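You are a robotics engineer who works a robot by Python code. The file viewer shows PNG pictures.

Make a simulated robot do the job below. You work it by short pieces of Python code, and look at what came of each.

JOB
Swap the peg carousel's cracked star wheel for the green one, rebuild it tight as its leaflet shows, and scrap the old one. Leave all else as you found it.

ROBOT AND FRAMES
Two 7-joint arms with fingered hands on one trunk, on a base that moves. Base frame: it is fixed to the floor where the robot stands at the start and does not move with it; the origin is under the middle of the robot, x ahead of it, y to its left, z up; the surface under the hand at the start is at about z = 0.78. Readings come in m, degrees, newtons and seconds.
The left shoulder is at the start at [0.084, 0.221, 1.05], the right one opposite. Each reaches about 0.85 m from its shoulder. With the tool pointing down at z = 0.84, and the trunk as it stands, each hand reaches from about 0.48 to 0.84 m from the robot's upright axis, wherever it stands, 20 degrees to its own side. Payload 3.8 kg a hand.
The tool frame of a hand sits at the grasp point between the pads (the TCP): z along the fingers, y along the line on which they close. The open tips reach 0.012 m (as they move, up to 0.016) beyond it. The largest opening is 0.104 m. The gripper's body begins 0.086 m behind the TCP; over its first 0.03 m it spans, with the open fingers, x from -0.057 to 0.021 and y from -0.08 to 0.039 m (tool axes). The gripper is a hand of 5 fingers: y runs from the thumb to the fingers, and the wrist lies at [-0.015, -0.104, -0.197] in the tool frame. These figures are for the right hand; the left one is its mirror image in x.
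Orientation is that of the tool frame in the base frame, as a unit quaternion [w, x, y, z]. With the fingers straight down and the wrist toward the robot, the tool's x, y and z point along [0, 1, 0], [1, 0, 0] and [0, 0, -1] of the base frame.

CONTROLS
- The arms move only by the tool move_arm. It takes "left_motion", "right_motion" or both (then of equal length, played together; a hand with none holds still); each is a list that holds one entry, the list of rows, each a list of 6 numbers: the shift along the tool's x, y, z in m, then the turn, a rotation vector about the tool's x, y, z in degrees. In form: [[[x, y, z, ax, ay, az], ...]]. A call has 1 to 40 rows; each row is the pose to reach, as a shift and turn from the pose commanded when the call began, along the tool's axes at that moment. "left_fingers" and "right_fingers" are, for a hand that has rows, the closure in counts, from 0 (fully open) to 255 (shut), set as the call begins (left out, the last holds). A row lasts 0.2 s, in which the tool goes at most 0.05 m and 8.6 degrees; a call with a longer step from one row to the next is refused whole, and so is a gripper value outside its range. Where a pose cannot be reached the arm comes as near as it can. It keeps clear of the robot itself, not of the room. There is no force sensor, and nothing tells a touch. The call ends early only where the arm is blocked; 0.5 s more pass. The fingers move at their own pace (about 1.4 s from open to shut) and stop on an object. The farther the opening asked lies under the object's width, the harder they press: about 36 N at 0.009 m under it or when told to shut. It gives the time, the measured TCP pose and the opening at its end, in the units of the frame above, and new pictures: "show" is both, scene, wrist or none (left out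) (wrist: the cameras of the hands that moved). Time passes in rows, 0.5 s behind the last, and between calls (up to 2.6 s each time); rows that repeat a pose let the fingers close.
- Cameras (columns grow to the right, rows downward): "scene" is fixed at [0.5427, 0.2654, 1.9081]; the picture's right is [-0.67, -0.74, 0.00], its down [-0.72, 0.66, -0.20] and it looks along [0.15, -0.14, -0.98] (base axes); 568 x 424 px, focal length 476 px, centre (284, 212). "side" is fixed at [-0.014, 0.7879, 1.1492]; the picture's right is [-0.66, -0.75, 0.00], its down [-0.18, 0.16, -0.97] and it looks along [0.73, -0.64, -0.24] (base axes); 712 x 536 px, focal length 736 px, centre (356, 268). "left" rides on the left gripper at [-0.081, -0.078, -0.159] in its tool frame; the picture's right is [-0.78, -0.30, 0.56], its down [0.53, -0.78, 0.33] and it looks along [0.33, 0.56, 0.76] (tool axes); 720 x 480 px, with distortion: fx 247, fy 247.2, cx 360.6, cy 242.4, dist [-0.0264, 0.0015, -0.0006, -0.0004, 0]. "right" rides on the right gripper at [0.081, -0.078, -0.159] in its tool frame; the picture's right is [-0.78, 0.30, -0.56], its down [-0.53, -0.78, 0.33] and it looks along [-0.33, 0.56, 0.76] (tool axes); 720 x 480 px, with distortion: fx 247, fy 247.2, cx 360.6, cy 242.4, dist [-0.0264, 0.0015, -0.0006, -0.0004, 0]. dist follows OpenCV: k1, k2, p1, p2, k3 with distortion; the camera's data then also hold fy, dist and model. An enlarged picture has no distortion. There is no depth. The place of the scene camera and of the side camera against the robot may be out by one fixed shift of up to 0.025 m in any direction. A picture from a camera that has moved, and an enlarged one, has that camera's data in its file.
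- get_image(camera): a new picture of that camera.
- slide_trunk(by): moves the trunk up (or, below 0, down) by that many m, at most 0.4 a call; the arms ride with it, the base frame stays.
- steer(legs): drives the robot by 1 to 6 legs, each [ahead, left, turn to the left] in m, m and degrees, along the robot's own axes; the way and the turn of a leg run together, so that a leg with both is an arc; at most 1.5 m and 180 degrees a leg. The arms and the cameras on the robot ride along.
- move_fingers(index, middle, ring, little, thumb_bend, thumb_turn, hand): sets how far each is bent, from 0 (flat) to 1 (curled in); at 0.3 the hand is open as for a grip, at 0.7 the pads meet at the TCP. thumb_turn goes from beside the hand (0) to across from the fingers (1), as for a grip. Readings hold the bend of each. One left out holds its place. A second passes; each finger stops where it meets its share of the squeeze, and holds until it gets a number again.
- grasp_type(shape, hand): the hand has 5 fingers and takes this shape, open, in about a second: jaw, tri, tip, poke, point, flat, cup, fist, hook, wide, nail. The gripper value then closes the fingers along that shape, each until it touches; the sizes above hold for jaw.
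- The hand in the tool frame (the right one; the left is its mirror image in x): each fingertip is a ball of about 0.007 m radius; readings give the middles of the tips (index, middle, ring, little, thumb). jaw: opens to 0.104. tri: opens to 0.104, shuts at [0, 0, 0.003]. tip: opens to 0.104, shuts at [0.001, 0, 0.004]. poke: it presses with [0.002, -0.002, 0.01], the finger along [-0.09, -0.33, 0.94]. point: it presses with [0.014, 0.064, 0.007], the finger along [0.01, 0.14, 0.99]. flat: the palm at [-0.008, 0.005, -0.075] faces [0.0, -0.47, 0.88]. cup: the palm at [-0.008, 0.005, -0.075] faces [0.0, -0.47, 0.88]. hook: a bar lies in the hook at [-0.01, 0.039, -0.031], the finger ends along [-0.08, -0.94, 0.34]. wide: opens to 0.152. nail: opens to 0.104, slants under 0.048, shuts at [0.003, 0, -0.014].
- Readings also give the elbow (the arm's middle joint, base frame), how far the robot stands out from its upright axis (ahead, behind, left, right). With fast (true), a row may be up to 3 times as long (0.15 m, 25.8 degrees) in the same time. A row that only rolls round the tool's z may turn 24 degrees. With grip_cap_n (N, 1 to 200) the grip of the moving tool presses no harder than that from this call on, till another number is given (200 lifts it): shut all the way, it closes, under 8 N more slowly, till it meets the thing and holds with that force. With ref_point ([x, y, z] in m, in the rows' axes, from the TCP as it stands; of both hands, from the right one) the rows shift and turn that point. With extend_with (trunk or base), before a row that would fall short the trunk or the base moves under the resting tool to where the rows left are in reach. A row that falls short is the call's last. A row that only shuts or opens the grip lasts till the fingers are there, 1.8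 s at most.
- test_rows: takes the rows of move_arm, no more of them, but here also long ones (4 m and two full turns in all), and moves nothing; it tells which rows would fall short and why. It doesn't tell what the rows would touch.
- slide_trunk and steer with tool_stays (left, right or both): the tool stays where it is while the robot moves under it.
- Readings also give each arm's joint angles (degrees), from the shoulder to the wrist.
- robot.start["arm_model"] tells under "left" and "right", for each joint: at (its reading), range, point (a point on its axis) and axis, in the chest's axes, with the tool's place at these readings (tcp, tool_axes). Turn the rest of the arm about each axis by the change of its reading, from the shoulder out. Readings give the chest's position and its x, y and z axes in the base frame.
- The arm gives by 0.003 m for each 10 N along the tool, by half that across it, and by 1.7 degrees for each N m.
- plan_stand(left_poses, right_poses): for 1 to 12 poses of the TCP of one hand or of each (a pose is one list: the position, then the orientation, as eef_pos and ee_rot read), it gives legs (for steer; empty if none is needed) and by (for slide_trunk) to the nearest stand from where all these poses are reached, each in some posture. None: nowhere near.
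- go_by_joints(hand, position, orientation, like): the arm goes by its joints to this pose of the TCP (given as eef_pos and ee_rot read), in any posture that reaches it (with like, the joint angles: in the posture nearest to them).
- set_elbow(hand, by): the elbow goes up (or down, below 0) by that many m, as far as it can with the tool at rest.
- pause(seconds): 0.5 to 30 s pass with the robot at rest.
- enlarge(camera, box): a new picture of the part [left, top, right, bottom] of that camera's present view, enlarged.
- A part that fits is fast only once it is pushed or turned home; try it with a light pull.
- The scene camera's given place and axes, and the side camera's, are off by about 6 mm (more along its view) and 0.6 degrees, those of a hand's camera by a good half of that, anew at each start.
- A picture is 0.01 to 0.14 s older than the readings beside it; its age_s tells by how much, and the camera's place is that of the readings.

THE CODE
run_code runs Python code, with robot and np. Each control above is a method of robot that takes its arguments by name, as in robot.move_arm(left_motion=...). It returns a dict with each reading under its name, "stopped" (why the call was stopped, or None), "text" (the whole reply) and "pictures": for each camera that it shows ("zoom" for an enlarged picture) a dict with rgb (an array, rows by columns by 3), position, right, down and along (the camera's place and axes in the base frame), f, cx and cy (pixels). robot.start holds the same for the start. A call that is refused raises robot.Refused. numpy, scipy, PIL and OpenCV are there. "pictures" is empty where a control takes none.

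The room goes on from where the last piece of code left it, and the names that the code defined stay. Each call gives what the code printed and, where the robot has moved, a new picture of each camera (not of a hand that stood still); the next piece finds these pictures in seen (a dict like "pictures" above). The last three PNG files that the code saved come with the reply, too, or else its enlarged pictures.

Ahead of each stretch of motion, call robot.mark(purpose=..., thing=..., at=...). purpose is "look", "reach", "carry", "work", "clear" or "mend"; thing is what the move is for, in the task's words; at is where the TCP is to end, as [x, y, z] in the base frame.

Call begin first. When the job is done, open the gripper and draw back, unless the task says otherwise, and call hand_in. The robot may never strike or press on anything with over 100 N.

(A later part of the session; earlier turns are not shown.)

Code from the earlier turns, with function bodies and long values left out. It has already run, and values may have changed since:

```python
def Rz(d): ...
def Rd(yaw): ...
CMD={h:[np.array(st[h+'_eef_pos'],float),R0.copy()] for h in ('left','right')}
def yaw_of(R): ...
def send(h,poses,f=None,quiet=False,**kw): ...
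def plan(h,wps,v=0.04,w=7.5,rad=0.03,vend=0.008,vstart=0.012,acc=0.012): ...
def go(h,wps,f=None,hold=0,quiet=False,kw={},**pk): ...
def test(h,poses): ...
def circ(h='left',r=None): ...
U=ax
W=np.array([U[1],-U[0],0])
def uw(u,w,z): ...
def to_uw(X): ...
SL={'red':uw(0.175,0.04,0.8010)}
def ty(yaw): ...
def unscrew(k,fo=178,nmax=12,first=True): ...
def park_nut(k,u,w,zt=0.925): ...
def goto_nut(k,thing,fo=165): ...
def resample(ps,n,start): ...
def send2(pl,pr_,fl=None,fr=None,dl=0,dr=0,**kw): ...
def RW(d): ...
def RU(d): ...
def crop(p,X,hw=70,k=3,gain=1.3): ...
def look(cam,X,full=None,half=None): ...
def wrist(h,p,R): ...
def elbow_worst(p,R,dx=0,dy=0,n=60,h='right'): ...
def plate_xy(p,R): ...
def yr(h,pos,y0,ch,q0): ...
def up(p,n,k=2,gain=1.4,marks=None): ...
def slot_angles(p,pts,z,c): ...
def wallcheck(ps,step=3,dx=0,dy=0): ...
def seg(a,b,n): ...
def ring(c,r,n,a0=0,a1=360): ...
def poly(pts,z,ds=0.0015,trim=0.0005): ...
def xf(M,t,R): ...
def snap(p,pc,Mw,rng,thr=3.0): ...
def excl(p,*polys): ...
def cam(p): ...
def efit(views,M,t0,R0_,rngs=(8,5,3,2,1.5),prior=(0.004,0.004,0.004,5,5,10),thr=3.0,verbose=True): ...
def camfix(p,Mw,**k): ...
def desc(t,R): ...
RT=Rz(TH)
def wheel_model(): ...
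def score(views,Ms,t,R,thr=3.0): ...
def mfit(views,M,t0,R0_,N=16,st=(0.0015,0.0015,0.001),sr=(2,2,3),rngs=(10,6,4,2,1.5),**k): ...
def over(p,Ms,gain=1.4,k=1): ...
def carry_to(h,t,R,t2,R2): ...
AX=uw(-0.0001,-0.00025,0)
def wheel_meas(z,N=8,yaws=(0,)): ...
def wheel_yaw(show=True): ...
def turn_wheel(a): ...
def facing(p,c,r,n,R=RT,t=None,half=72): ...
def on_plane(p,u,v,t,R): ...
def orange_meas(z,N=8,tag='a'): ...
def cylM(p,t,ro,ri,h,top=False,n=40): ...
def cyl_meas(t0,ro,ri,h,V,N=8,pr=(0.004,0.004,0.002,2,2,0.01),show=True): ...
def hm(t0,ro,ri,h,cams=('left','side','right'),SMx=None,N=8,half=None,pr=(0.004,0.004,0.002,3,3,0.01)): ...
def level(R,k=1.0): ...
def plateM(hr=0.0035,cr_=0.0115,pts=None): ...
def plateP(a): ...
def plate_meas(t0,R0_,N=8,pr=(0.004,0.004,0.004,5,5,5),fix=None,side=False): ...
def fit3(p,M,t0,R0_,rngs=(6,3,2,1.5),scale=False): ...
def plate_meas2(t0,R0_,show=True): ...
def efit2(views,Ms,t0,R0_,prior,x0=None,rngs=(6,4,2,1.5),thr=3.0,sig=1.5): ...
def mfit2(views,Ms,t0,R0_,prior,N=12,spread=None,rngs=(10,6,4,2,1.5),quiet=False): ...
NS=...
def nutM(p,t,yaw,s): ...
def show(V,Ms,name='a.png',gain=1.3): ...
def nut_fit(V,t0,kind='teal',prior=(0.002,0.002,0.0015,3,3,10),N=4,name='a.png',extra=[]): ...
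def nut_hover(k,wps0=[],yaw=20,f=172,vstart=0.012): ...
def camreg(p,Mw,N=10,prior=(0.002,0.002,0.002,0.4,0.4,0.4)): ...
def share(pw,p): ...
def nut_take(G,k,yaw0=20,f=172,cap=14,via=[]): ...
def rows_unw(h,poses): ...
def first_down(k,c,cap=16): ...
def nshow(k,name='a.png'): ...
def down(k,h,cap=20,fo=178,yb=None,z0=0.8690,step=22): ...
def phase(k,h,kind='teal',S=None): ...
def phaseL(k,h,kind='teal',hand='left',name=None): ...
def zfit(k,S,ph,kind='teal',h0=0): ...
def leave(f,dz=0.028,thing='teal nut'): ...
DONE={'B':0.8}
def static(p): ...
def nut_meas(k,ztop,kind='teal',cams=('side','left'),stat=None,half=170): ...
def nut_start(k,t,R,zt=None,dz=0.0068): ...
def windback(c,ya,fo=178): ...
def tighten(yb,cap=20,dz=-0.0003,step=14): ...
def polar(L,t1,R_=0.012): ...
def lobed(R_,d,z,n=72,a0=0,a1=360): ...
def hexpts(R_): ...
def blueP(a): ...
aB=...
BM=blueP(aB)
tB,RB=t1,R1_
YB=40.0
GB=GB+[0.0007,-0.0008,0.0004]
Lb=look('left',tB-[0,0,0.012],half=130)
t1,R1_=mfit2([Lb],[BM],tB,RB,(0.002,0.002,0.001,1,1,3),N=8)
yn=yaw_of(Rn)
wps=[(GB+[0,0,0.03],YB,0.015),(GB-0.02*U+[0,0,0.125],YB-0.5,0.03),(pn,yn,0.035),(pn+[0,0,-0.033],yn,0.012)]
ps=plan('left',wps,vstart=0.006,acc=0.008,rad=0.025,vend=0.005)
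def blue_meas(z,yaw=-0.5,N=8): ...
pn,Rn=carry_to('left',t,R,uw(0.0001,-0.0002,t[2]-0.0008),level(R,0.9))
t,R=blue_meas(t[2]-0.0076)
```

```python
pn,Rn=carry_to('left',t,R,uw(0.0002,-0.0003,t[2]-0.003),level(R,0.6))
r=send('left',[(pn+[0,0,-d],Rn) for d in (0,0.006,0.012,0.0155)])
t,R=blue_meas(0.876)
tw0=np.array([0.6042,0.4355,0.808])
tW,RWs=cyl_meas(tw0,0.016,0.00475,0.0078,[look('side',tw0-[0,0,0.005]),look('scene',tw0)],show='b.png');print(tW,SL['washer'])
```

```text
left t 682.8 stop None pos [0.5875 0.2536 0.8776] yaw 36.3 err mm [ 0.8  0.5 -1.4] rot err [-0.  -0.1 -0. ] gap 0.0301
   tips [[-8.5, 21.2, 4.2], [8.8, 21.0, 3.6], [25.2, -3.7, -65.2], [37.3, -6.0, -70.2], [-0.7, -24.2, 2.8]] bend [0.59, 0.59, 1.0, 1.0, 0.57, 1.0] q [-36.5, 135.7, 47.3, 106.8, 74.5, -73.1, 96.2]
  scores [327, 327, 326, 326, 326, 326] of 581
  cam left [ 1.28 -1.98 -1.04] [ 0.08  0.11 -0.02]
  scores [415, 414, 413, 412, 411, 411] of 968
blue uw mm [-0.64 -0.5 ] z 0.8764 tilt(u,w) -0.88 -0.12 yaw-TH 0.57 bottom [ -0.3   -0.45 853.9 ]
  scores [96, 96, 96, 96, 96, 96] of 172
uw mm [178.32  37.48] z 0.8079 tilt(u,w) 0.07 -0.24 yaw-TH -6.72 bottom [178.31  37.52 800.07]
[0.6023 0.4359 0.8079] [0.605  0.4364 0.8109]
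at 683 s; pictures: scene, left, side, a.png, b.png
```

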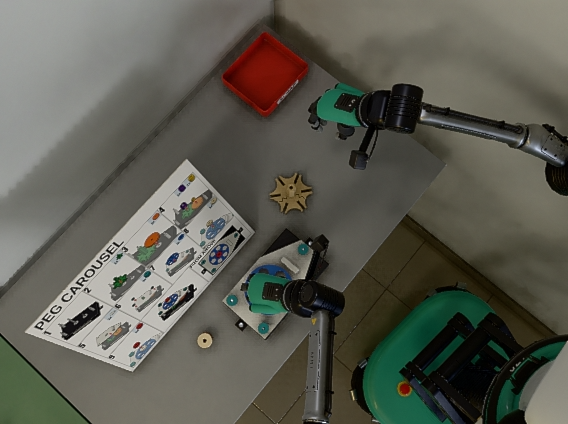

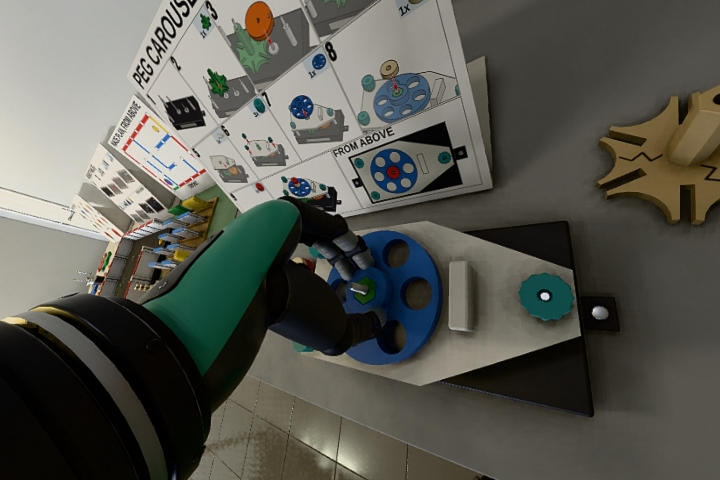

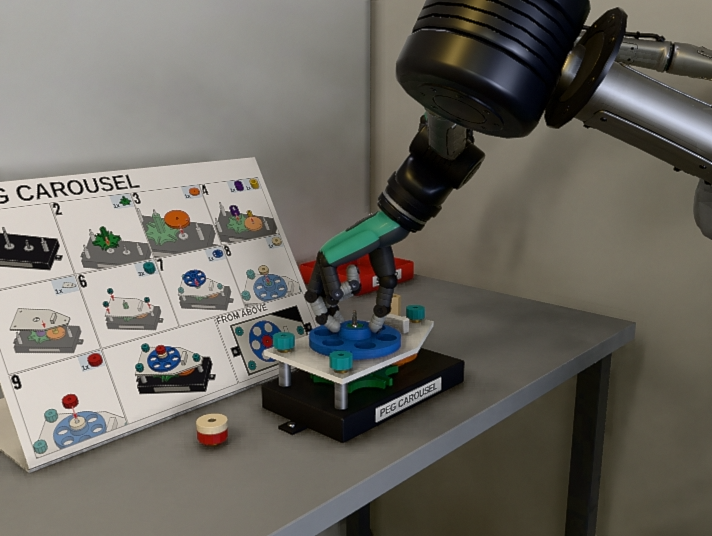

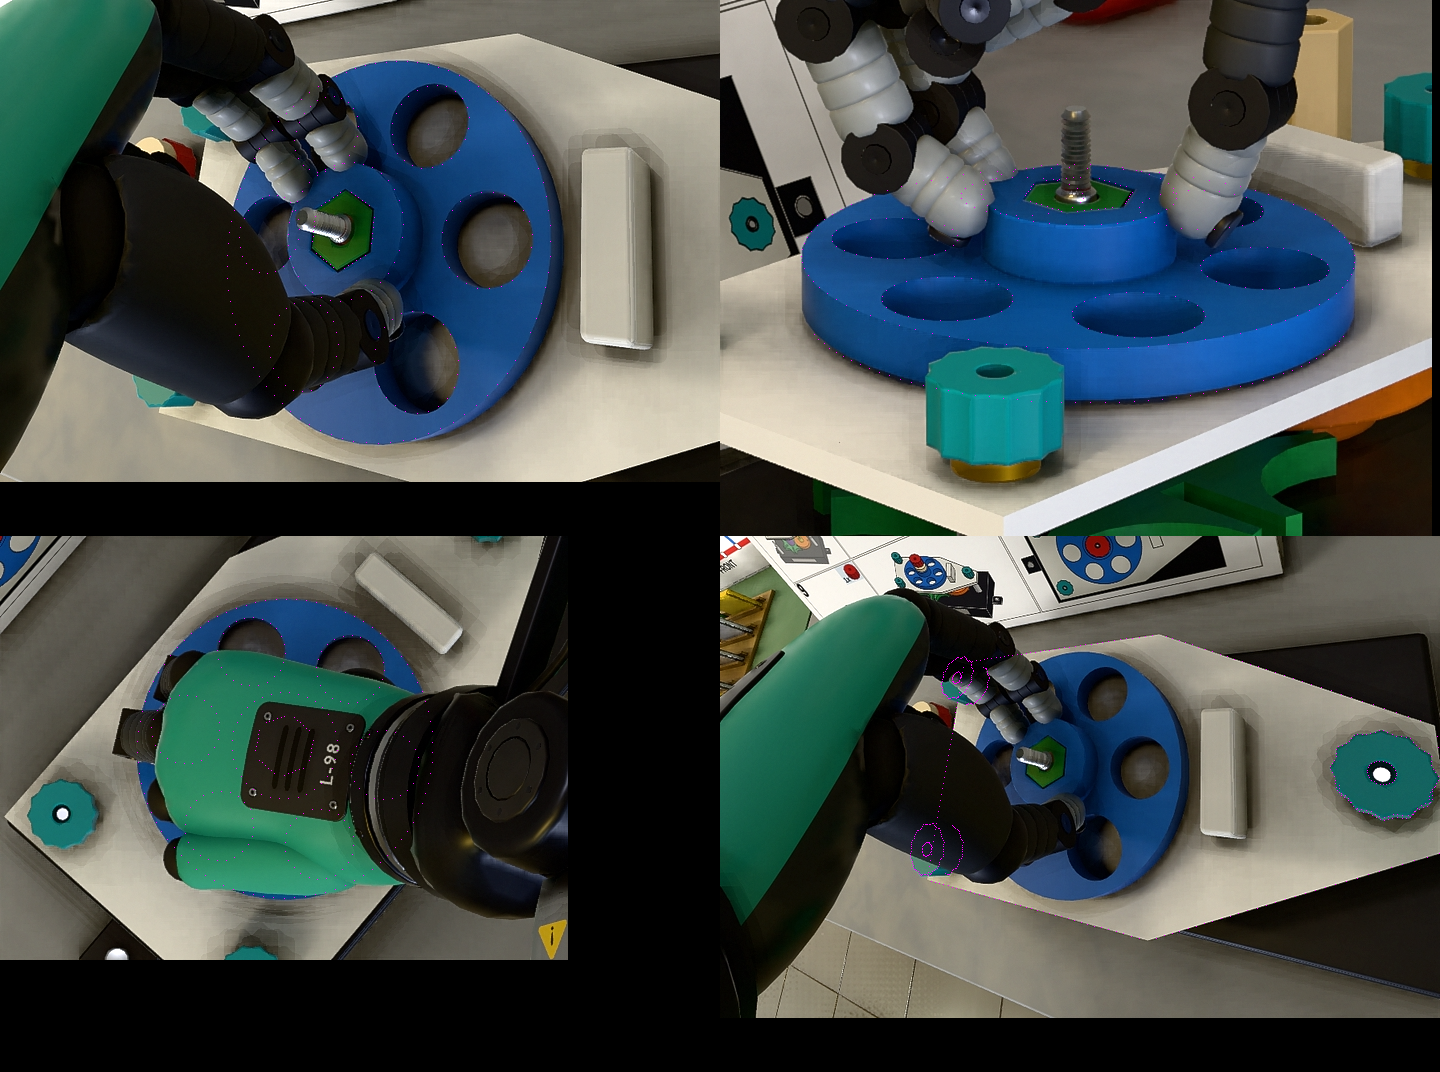

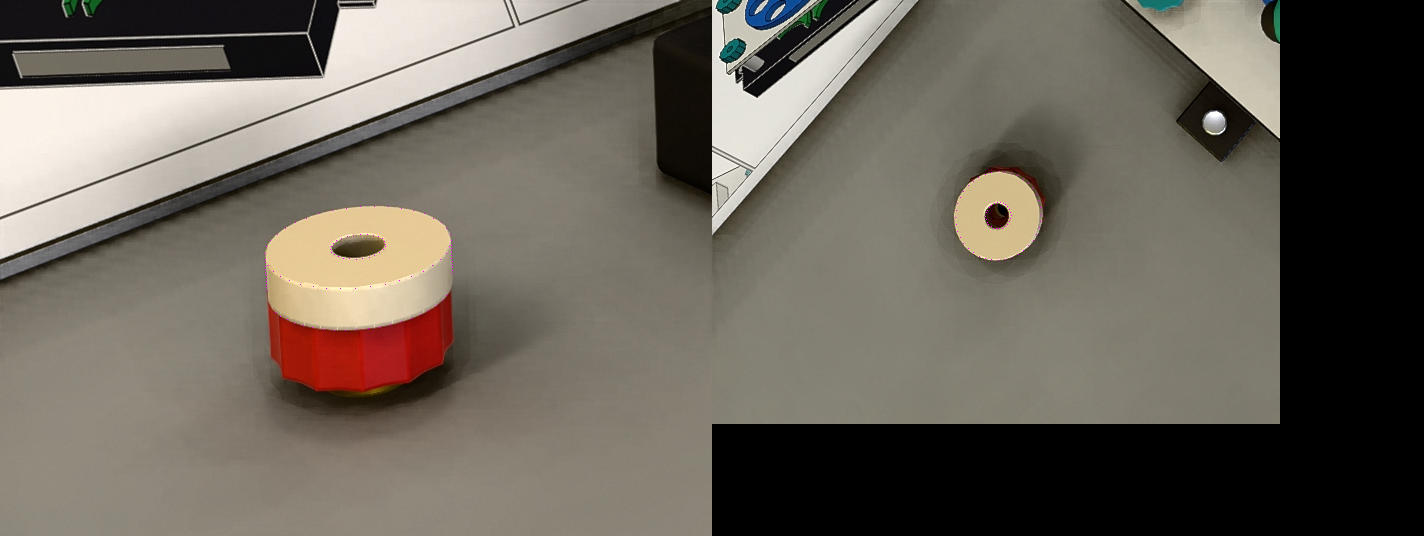

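```python
r=leave(140,dz=0.032,thing='blue disc')
p0=CMD['left'][0];YW=30.0
GW=tW*[1,1,0]+[0,0,0.8097]
robot.mark(purpose='reach',thing='beige washer',at=GW.tolist())
wps=[(p0+0.02*U+[0,0,0.008],36),(uw(0.14,0.025,0.91),32),(GW+[0,0,0.06],YW),(GW+[0,0,0.022],YW)]
ps=plan('left',wps,vstart=0.018);test('left',ps)
r=send('left',ps,148)
Lq=look('left',tW-[0,0,0.005]);Mq=cylM(Lq,tW,0.016,0.00475,0.0078)
t1,R1_=mfit2([Lq],[Mq],tW,np.eye(3),(0.002,0.002,0.0007,0.4,0.4,0.01),N=10);cc,rr=circ('left');print(desc(t1,R1_),'d',np.round((t1-cc)[:2]*1000,1))
show([Lq],[[xf(Mq,t1,R1_)]],'a.png');dW=t1-cc
Tb=look('scene',AX+[0,0,0.876]);Sb=look('side',AX+[0,0,0.862])
t2,R2_=mfit2([Tb,Sb],[BM,BM],AX+[0,0,0.876],RT,(0.001,0.001,0.001,1,1,2),N=6);print('blue',desc(t2,R2_));tBs,RBs=t2,R2_
show([Tb,Sb],[[xf(BM,t2,R2_)]]*2,'b.png')
```

```text
every row is in reach
left fingertips at the last pose, as now bent (base frame): [[0.634, 0.444, 0.828], [0.625, 0.459, 0.828], [0.585, 0.455, 0.887], [0.578, 0.464, 0.894], [0.575, 0.421, 0.829]]
left t 686.7 stop None pos [0.6031 0.4359 0.833 ] yaw 29.8 err mm [ 0.8 -0.   1.3] rot err [ 0.2  0.1 -0.2] gap 0.0434
   tips [[-9.5, 29.2, 3.4], [10.0, 29.0, 3.5], [24.7, -7.6, -55.0], [36.4, -8.0, -61.4], [-0.4, -29.8, 3.1]] bend [0.53, 0.53, 0.95, 0.96, 0.54, 1.0] q [-35.9, 113.2, 38.0, 97.2, 67.5, -54.4, 67.7]
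  scores [72, 72, 72, 72, 72, 72] of 106
uw mm [178.72  38.19] z 0.8075 tilt(u,w) 0.01 0.00 yaw-TH -6.72 d [-0.6  0.3]
  scores [465, 465, 464, 464, 464, 464] of 612
blue uw mm [-0.32 -0.82] z 0.8755 tilt(u,w) 0.07 -0.01 yaw-TH 0.95
at 687 s; pictures: scene, left, side, a.png, b.png
```

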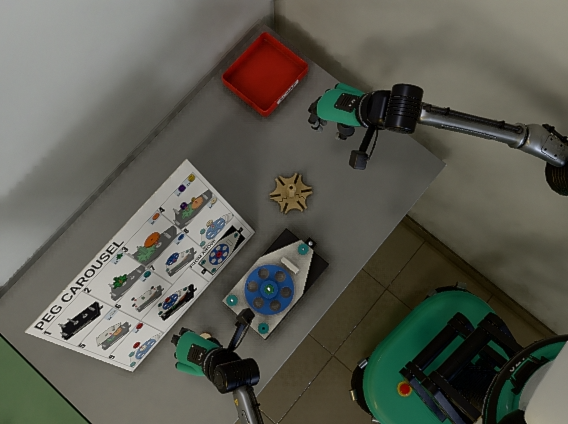

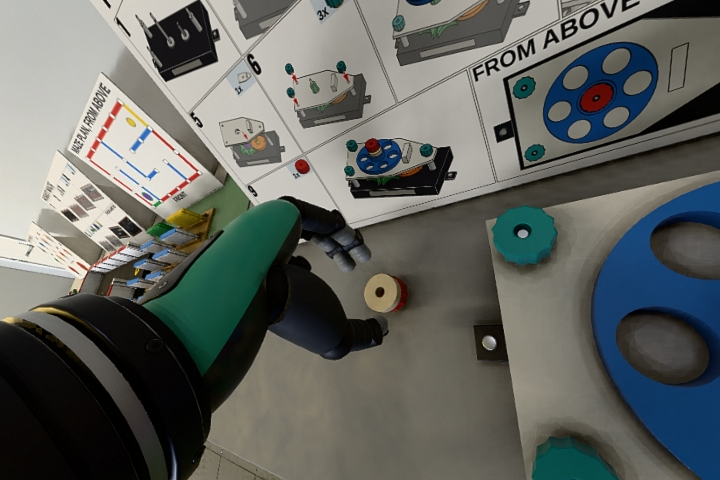

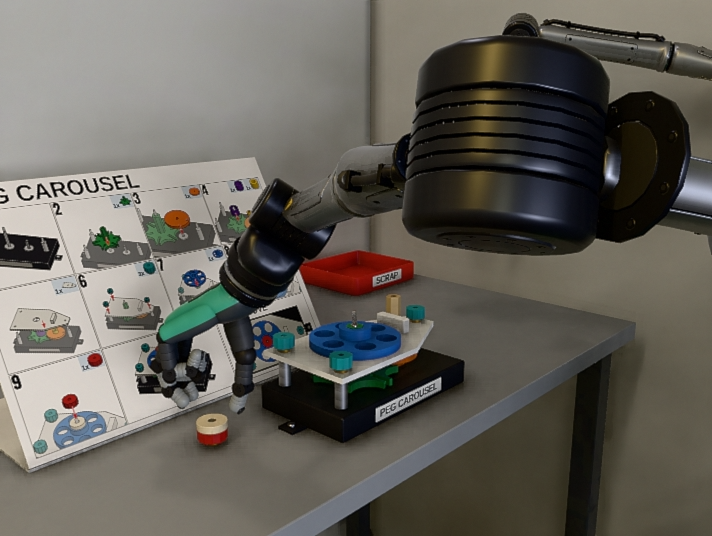

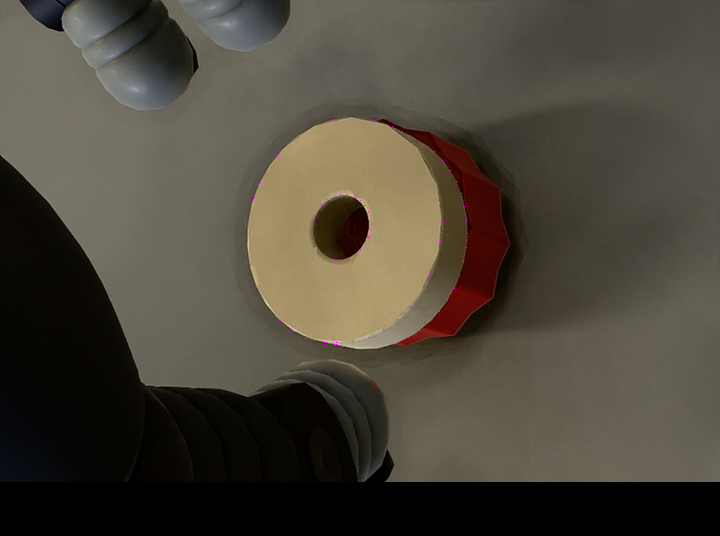

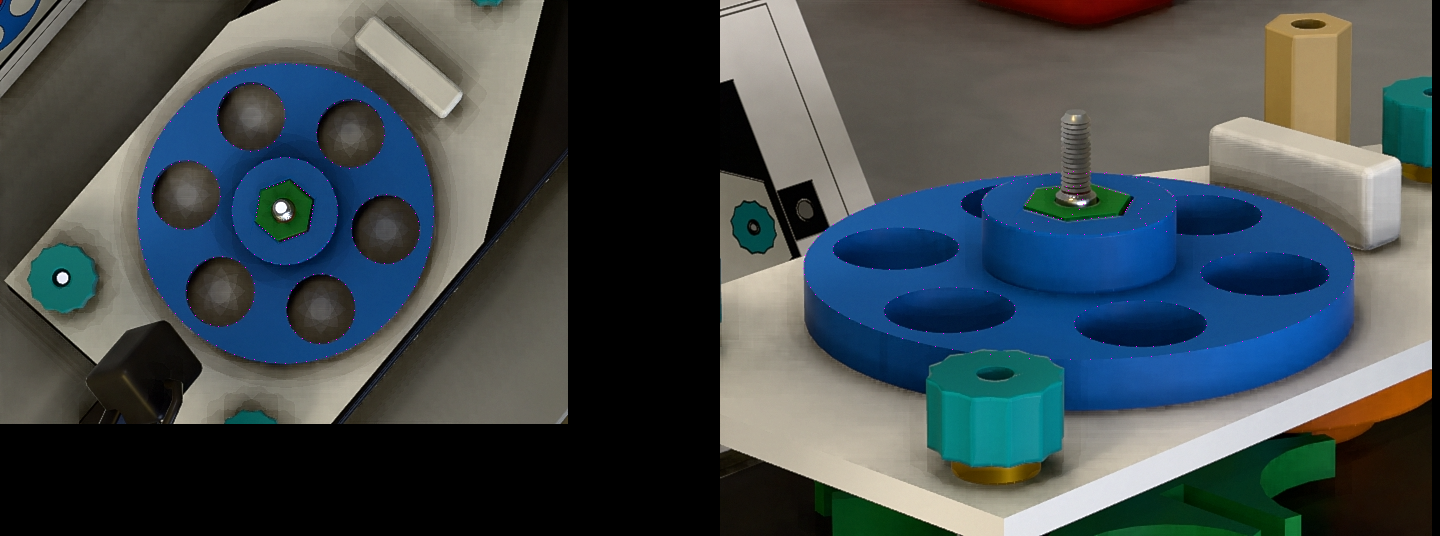

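```python
GW=GW+[-0.0004,0.0002,-0.0008]
go('left',[(GW+[0,0,0.009],YW),(GW,YW)],f=148,v=0.011,quiet=True)
r=send('left',[(GW,Rd(YW))],255,grip_cap_n=9)
show([look('side',tW-[0,0,0.005]),look('left',tW-[0,0,0.005])],[[],[]],'a.png');print(circ('left'))
```

```text
left t 689.0 stop None pos [0.6027 0.4372 0.8093] yaw 30.0 err mm [0.8 1.1 0.4] rot err [ 0.2  0.1 -0. ] gap 0.0261
   tips [[-9.6, 19.9, 4.0], [7.7, 19.0, 2.5], [24.9, -7.0, -57.7], [36.0, -7.8, -63.6], [-0.2, -21.5, 3.3]] bend [0.6, 0.61, 0.97, 0.98, 0.59, 1.0] q [-38.4, 113.9, 37.0, 96.7, 65.5, -51.7, 70.3]
(array([0.6036, 0.4354, 0.806 ]), np.float64(0.021437910253488273))
at 689 s; pictures: scene, left, side, a.png
```

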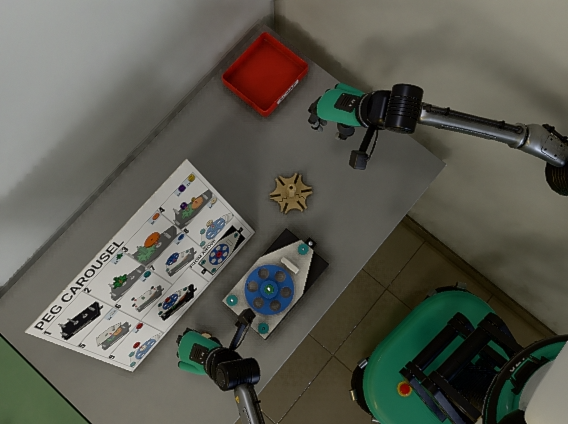

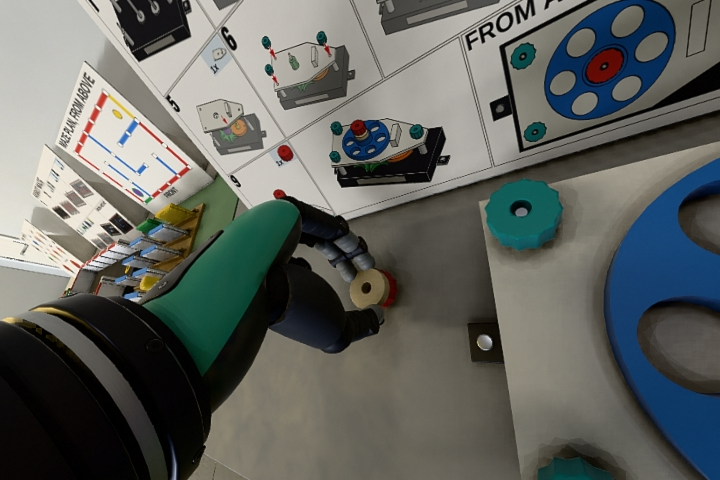

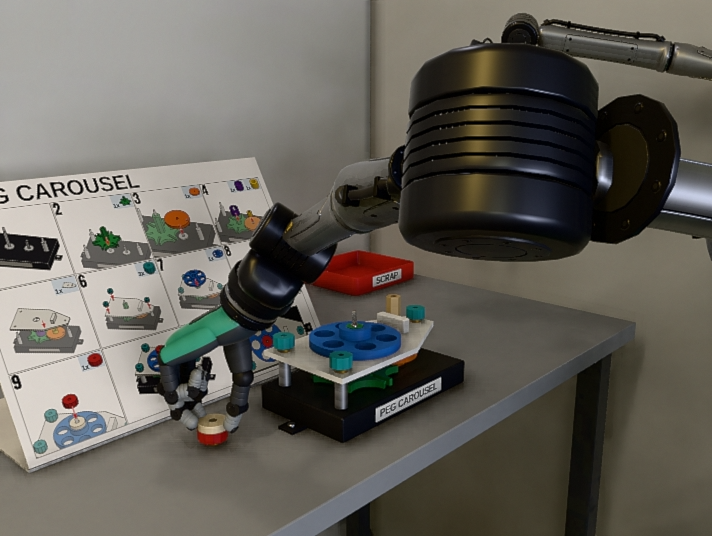

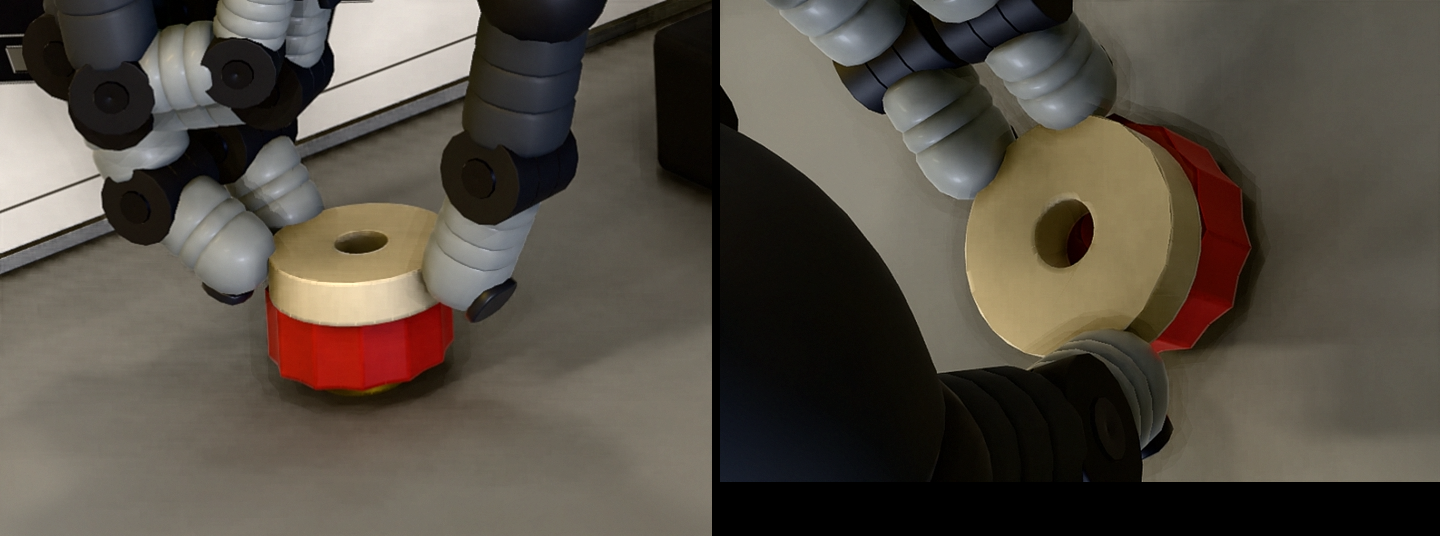

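```python
c=AX+[0.0003,-0.0006,0]
robot.mark(purpose='carry',thing='beige washer',at=[float(c[0]),float(c[1]),0.885])
wps=[(GW+[0,0,0.025],YW,0.012),(GW-0.012*U+[0,0,0.108],YW,0.03),(c+[0,0,0.924],YW,0.03),(c+[0,0,0.9075],YW,0.01)]
ps=plan('left',wps,vstart=0.005,acc=0.008,rad=0.025,vend=0.005);test('left',ps)
r=send('left',ps)
def static2(p):
    M=static(p);M=M[np.linalg.norm((M[:,:3]-AX)[:,:2],axis=1)>0.056]
    return np.vstack([M,xf(BM,tBs,RBs)[36:]])
def washer_meas(z,N=8):
    t0=AX+[0,0,z];Lw=look('left',t0-[0,0,0.03],half=170);Mw=static2(Lw);camreg(Lw,Mw,N=10,prior=(0.0014,0.0014,0.0012,0.3,0.3,0.3))
    L=look('left',t0-[0,0,0.008]);share(Lw,L);S=look('side',t0-[0,0,0.012]);V=[S,L];Ms=[cylM(p,t0,0.016,0.00475,0.0078) for p in V]
    t,R=mfit2(V,Ms,t0,np.eye(3),(0.002,0.002,0.002,4,4,0.01),N=N,spread=(.0015,.0015,.001,2,2,0))
    print('washer',desc(t,R),'bottom',np.round(to_uw(t-R[:,2]*0.0078)*1000,2));show(V,[[xf(m,t,R)] for m in Ms],'a.png');return t,R
t,R=washer_meas(0.906,N=12)
```

```text
every row is in reach
left fingertips at the last pose, as now bent (base frame): [[0.608, 0.256, 0.903], [0.599, 0.271, 0.904], [0.568, 0.272, 0.965], [0.562, 0.281, 0.971], [0.568, 0.243, 0.904]]
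left t 692.3 stop None pos [0.585  0.2528 0.9057] yaw 30.0 err mm [-1.  -0.9 -1.8] rot err [ 0.2  0.1 -0. ] gap 0.0243
   tips [[-8.5, 19.0, 3.9], [7.5, 18.0, 4.1], [25.4, -4.7, -65.1], [37.4, -5.3, -70.9], [-0.2, -21.5, 3.3]] bend [0.6, 0.62, 1.0, 1.0, 0.59, 1.0] q [-32.3, 131.5, 47.5, 109.2, 75.1, -70.4, 88.9]
  scores [469, 468, 468, 468, 468, 468] of 814
  cam left [ 0.48 -1.25  0.49] [-0.01  0.17 -0.04]
  scores [107, 106, 105, 105, 105, 104] of 212
washer uw mm [-1.54 -0.94] z 0.9044 tilt(u,w) 0.19 1.07 yaw-TH -6.72 bottom [ -1.56  -1.09 896.59]
at 692 s; pictures: scene, left, side, a.png
```

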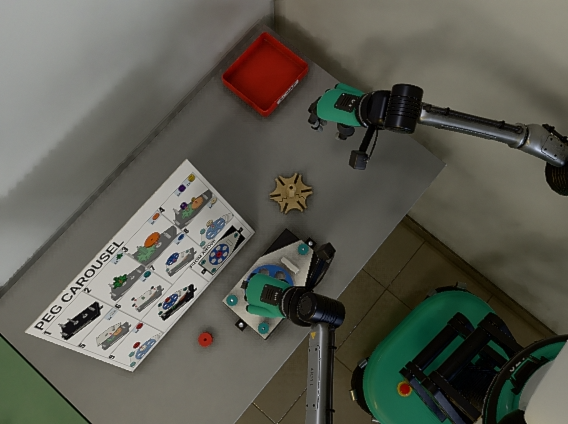

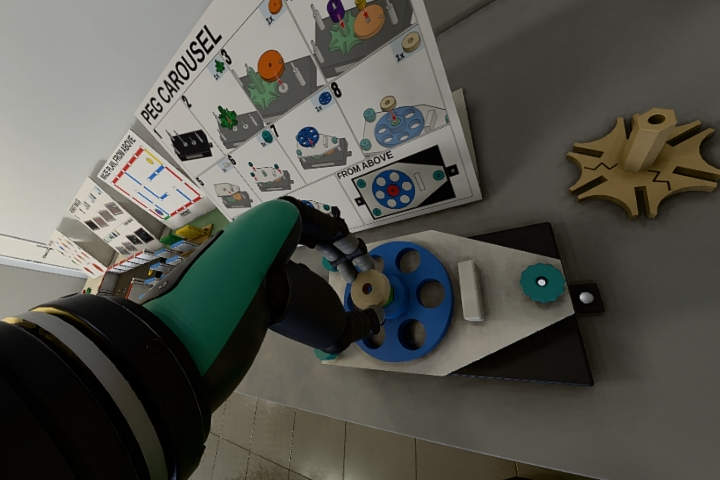

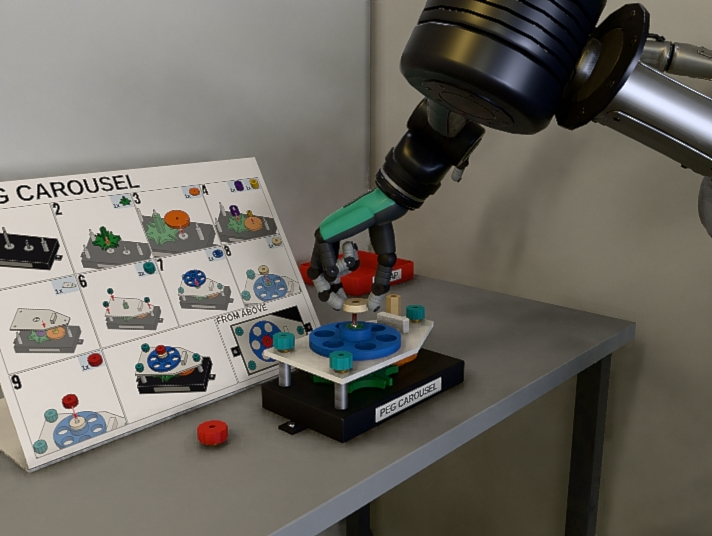

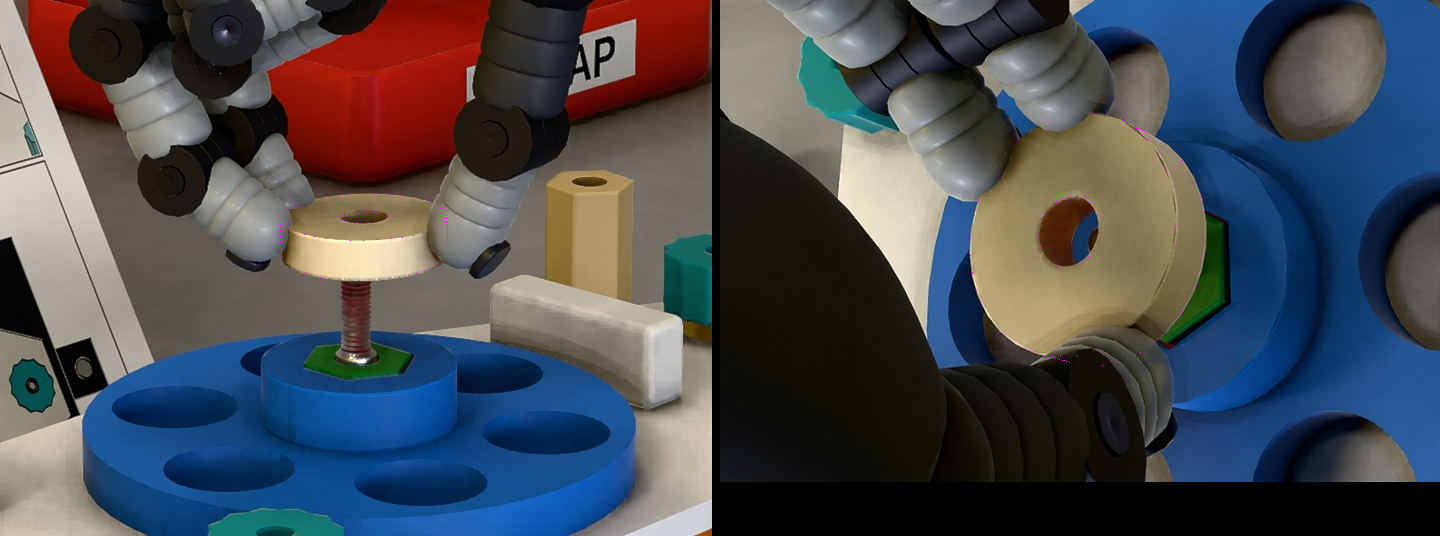

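```python
pn,Rn=carry_to('left',t,R,uw(0,0,t[2]-0.0003),level(R,0.6))
r=send('left',[(pn+[0,0,-d],Rn) for d in (0,0.002,0.0065,0.012,0.0155)])
t,R=washer_meas(t[2]-0.0158)
```

```text
left t 693.7 stop None pos [0.5868 0.256  0.8925] yaw 29.9 err mm [0.1 0.6 0.8] rot err [ 0.1  0.  -0.1] gap 0.0243
   tips [[-8.5, 19.0, 3.9], [7.5, 18.0, 4.1], [25.4, -4.7, -65.1], [37.4, -5.3, -70.9], [-0.2, -21.5, 3.3]] bend [0.6, 0.62, 1.0, 1.0, 0.59, 1.0] q [-33.4, 131.2, 46.4, 110.0, 72.4, -68.8, 90.9]
  scores [462, 462, 462, 462, 462, 462] of 805
  cam left [ 1.77 -1.01  0.38] [0.04 0.15 0.03]
  scores [85, 80, 77, 77, 76, 74] of 212
washer uw mm [ 0.38 -0.35] z 0.8899 tilt(u,w) 1.13 1.93 yaw-TH -6.74 bottom [  0.22  -0.62 882.07]
at 694 s; pictures: scene, left, side, a.png
```

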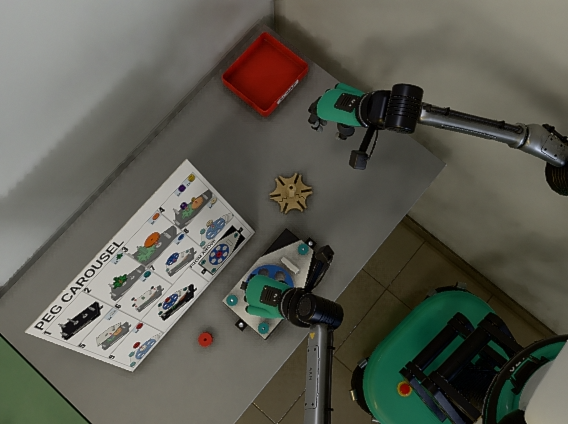

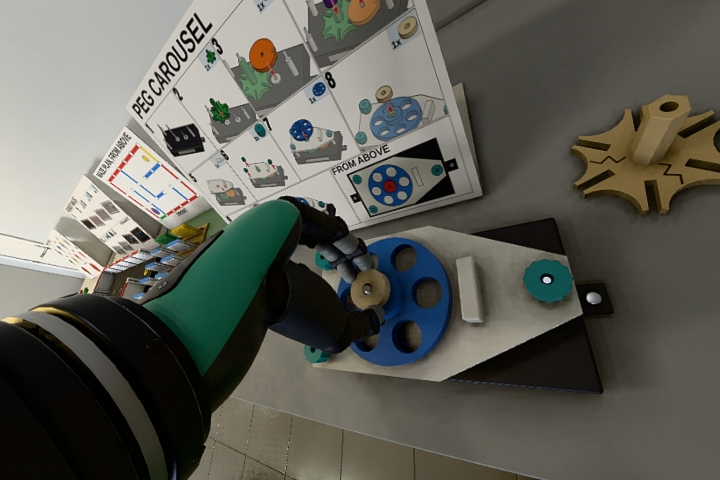

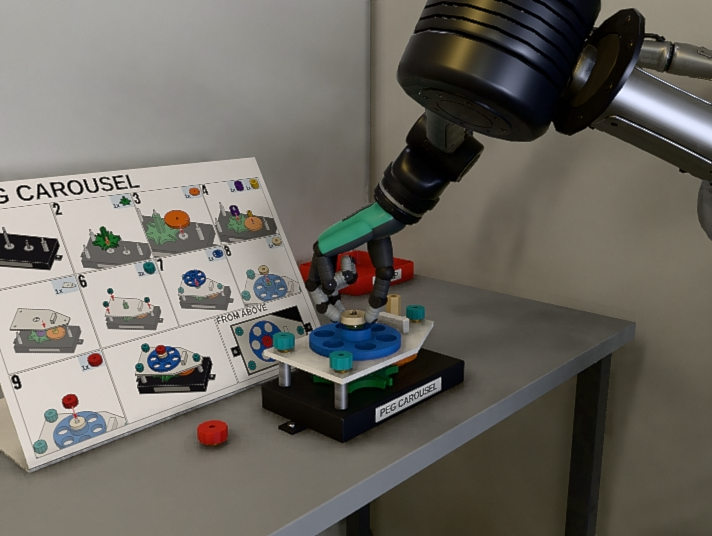

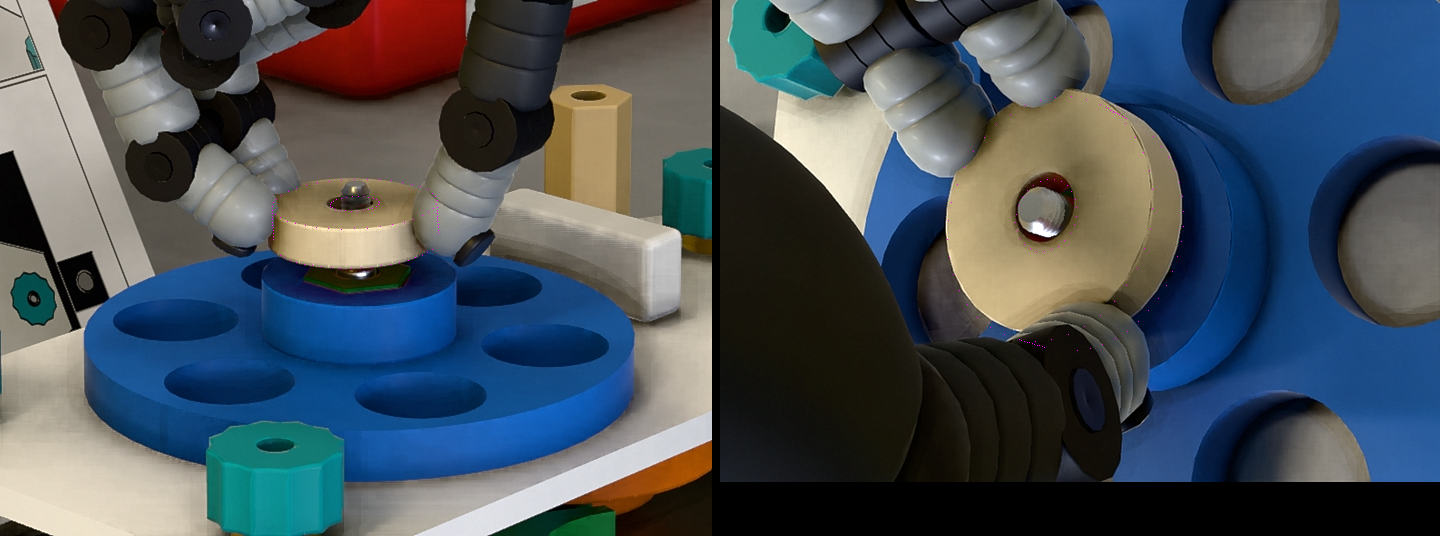

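```python
def washer_meas(z,N=8,off=(0,0)):
    t0=uw(off[0],off[1],z);Lw=look('left',t0-[0,0,0.03],half=170);Mw=static2(Lw);camreg(Lw,Mw,N=10,prior=(0.0014,0.0014,0.0012,0.3,0.3,0.3))
    L=look('left',t0-[0,0,0.008]);share(Lw,L);S=look('side',t0-[0,0,0.012]);V=[S,L];Ms=[cylM(p,t0,0.016,0.00475,0.0078) for p in V]
    t,R=mfit2(V,Ms,t0,np.eye(3),(0.002,0.002,0.002,3,3,0.01),N=N,spread=(.0012,.0012,.0008,1,1,0),rngs=(14,8,5,3,1.5))
    print('washer',desc(t,R),'bottom',np.round(to_uw(t-R[:,2]*0.0078)*1000,2));show(V,[[xf(m,t,R)] for m in Ms],'a.png');return t,R
t,R=washer_meas(0.8897,N=20,off=(0.0005,0.001))
```

```text
scores [472, 471, 471, 471, 471, 471] of 803
  cam left [ 1.74 -1.06  0.36] [0.08 0.09 0.05]
  scores [109, 108, 108, 108, 108, 108] of 212
washer uw mm [0.58 0.77] z 0.8898 tilt(u,w) 0.22 0.24 yaw-TH -6.72 bottom [  0.55   0.73 882.04]
at 694 s; pictures: a.png
```

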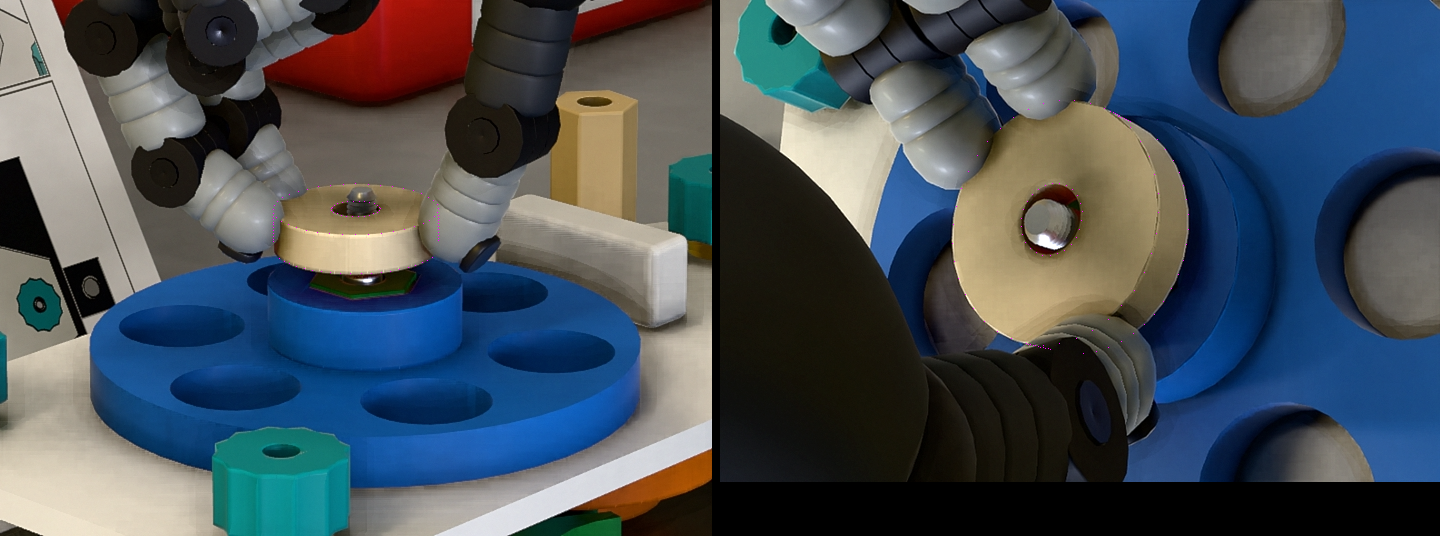

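```python
p0,R0c=CMD['left'];p1=p0-0.0005*U-0.0008*W
r=send('left',[(p1+[0,0,-d],R0c) for d in (0.001,0.0035,0.0062)])
t,R=washer_meas(0.8838,N=12)
tr0=np.array([0.6035,0.4350,0.800]);V=[look('side',tr0-[0,0,0.008]),look('scene',tr0)]
tR,RRd=nut_fit(V,tr0,'red',prior=(0.003,0.003,0.001,0.3,0.3,10),N=6,name='b.png');print(tR)
```

```text
left t 694.5 stop None pos [0.5859 0.2555 0.8862] yaw 29.9 err mm [-0.1  0.7  0.7] rot err [ 0.1  0.  -0.1] gap 0.0248
   tips [[-9.3, 18.7, 4.1], [7.5, 18.0, 4.1], [25.4, -4.7, -65.1], [37.4, -5.3, -70.9], [-0.2, -21.5, 3.3]] bend [0.61, 0.62, 1.0, 1.0, 0.59, 1.0] q [-34.0, 131.4, 46.0, 110.1, 71.7, -68.3, 91.7]
  scores [465, 464, 464, 464, 464, 463] of 808
  cam left [ 0.66 -1.58 -0.42] [ 0.01  0.04 -0.01]
  scores [106, 106, 105, 105, 105, 105] of 212
washer uw mm [-0.3  0.1] z 0.8840 tilt(u,w) -0.24 -0.92 yaw-TH -6.72 bottom [ -0.27   0.23 876.18]
nut [129, 125, 124, 123] / 249 uw mm [177.66  39.08] z 0.7997 tilt(u,w) 0.12 -0.02 yaw-TH -4.88 bottom [177.62  39.09 780.93]
[0.6039 0.4355 0.7997]
at 695 s; pictures: scene, left, side, a.png, b.png
```

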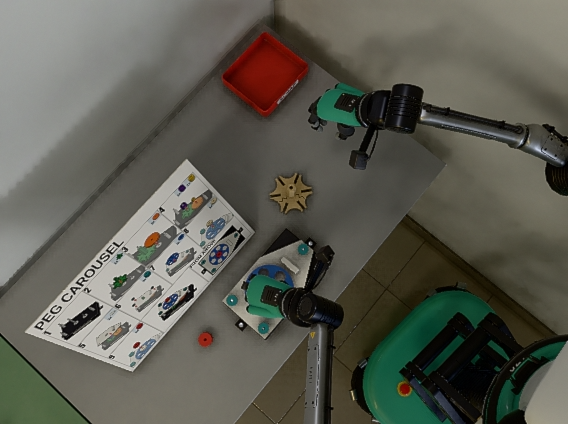

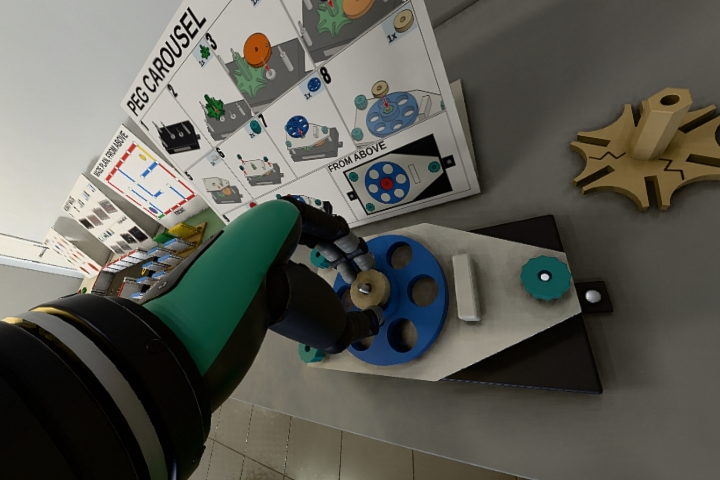

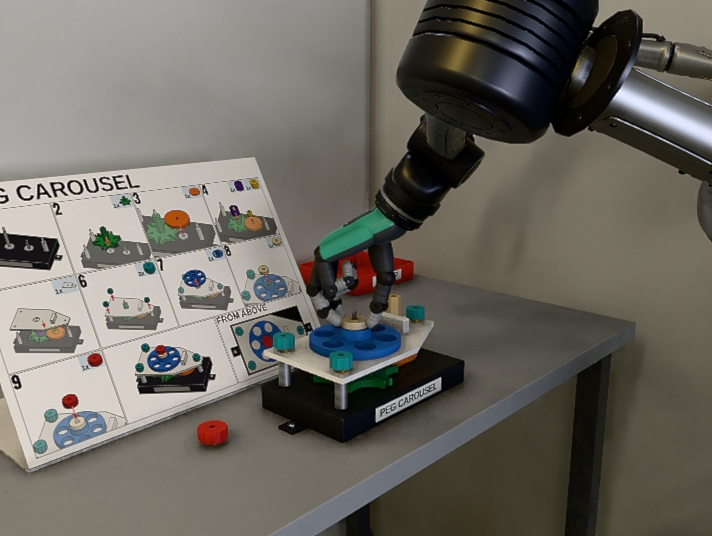

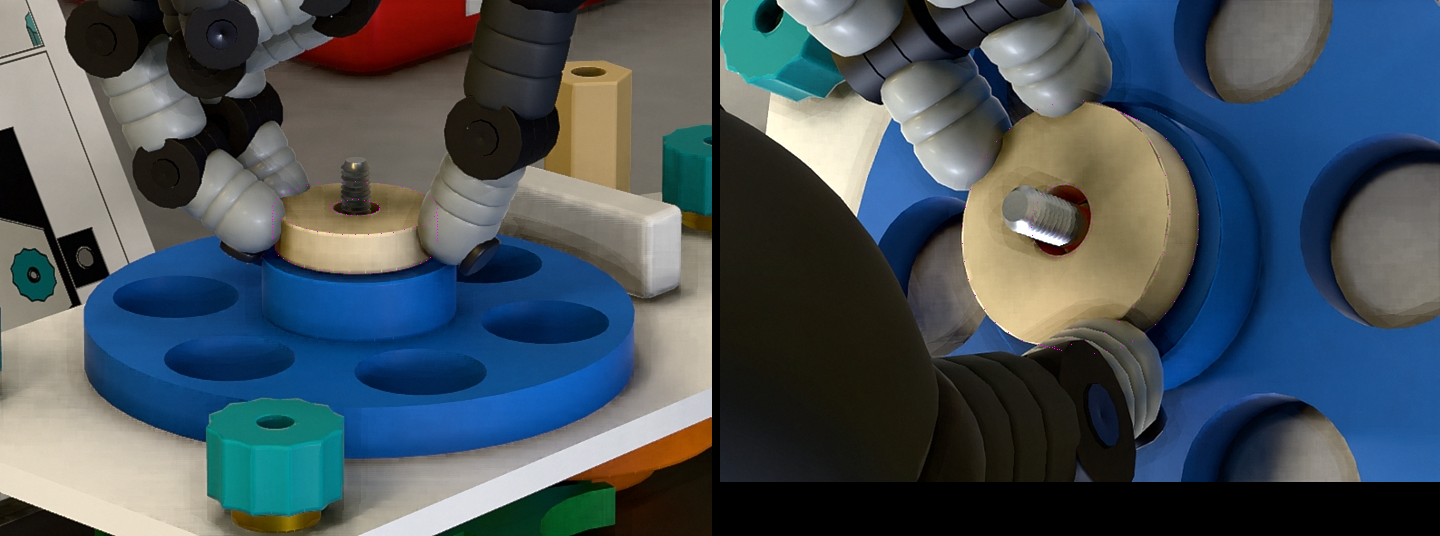

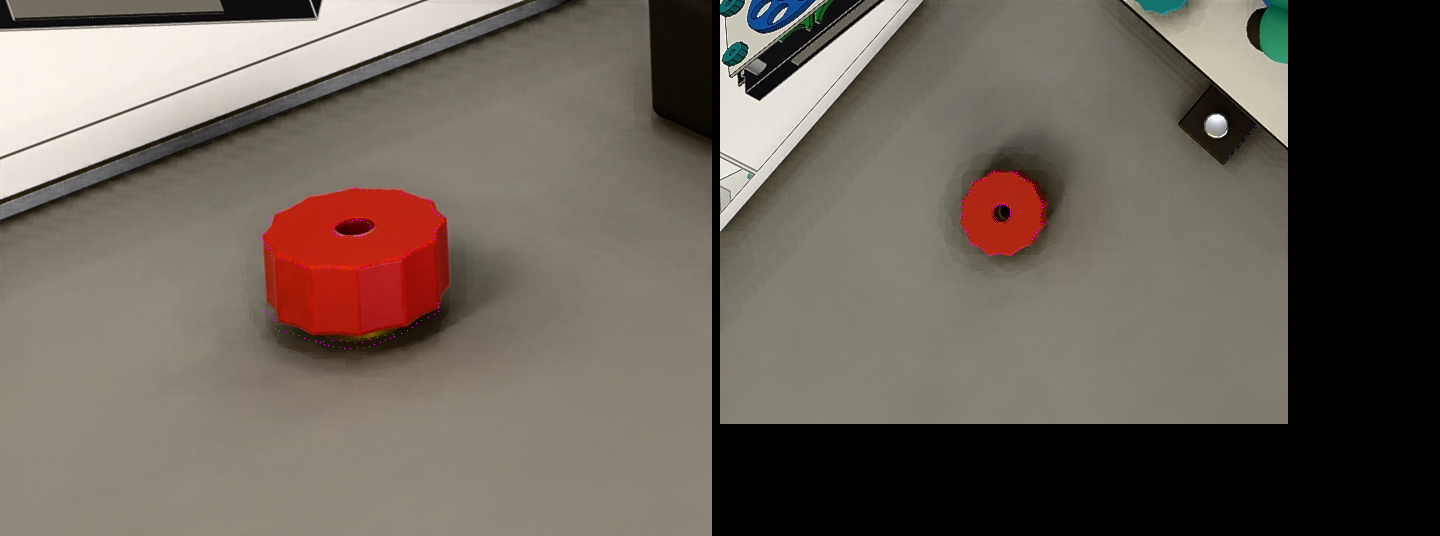

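```python
NS['red'].update(hb=0.013,h=0.018)
r=leave(150,dz=0.027,thing='beige washer')
p0=CMD['left'][0];YR=35.0
GR=tR*[1,1,0]+[0,0,0.7972]
robot.mark(purpose='reach',thing='red nut',at=GR.tolist())
wps=[(p0+0.02*U+[0,0,0.006],31),(uw(0.14,0.027,0.91),34),(GR+[0,0,0.07],YR),(GR+[0,0,0.024],YR)]
ps=plan('left',wps,vstart=0.018);test('left',ps)
r=send('left',ps,150)
t1,R1_=nut_fit([look('left',tR)],tR,'red',prior=(0.002,0.002,0.0005,0.3,0.3,10),N=6);cc,rr=circ('left');dR=t1-cc;print('d',np.round(dR[:2]*1000,1))
tq,Rq=cyl_meas(AX+[0,0,0.8838],0.016,0.00475,0.0078,[look('side',AX+[0,0,0.88]),look('scene',AX+[0,0,0.88])],show='b.png')
```

```text
every row is in reach
left fingertips at the last pose, as now bent (base frame): [[0.633, 0.445, 0.817], [0.623, 0.459, 0.817], [0.585, 0.452, 0.877], [0.578, 0.461, 0.883], [0.581, 0.42, 0.818]]
left t 698.7 stop None pos [0.6042 0.4374 0.8209] yaw 35.0 err mm [ 0.3  1.9 -0.3] rot err [ 0.2  0.2 -0. ] gap 0.0423
   tips [[-9.2, 28.3, 4.0], [7.9, 28.0, 4.1], [25.1, -7.2, -55.8], [36.1, -7.3, -61.7], [-0.3, -29.2, 3.6]] bend [0.53, 0.54, 0.95, 0.96, 0.54, 1.0] q [-38.9, 115.3, 38.8, 96.2, 65.5, -56.1, 74.8]
nut [90, 88, 78, 78] / 133 uw mm [176.3   40.26] z 0.7999 tilt(u,w) 0.07 -0.03 yaw-TH -5.89 bottom [176.27  40.27 781.93]
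d [ 0.3 -2.3]
  scores [124, 124, 124, 124, 124, 123] of 172
uw mm [-0.57  0.08] z 0.8839 tilt(u,w) 0.12 0.02 yaw-TH -6.72 bottom [ -0.58   0.08 876.07]
at 699 s; pictures: scene, left, side, a.png, b.png
```

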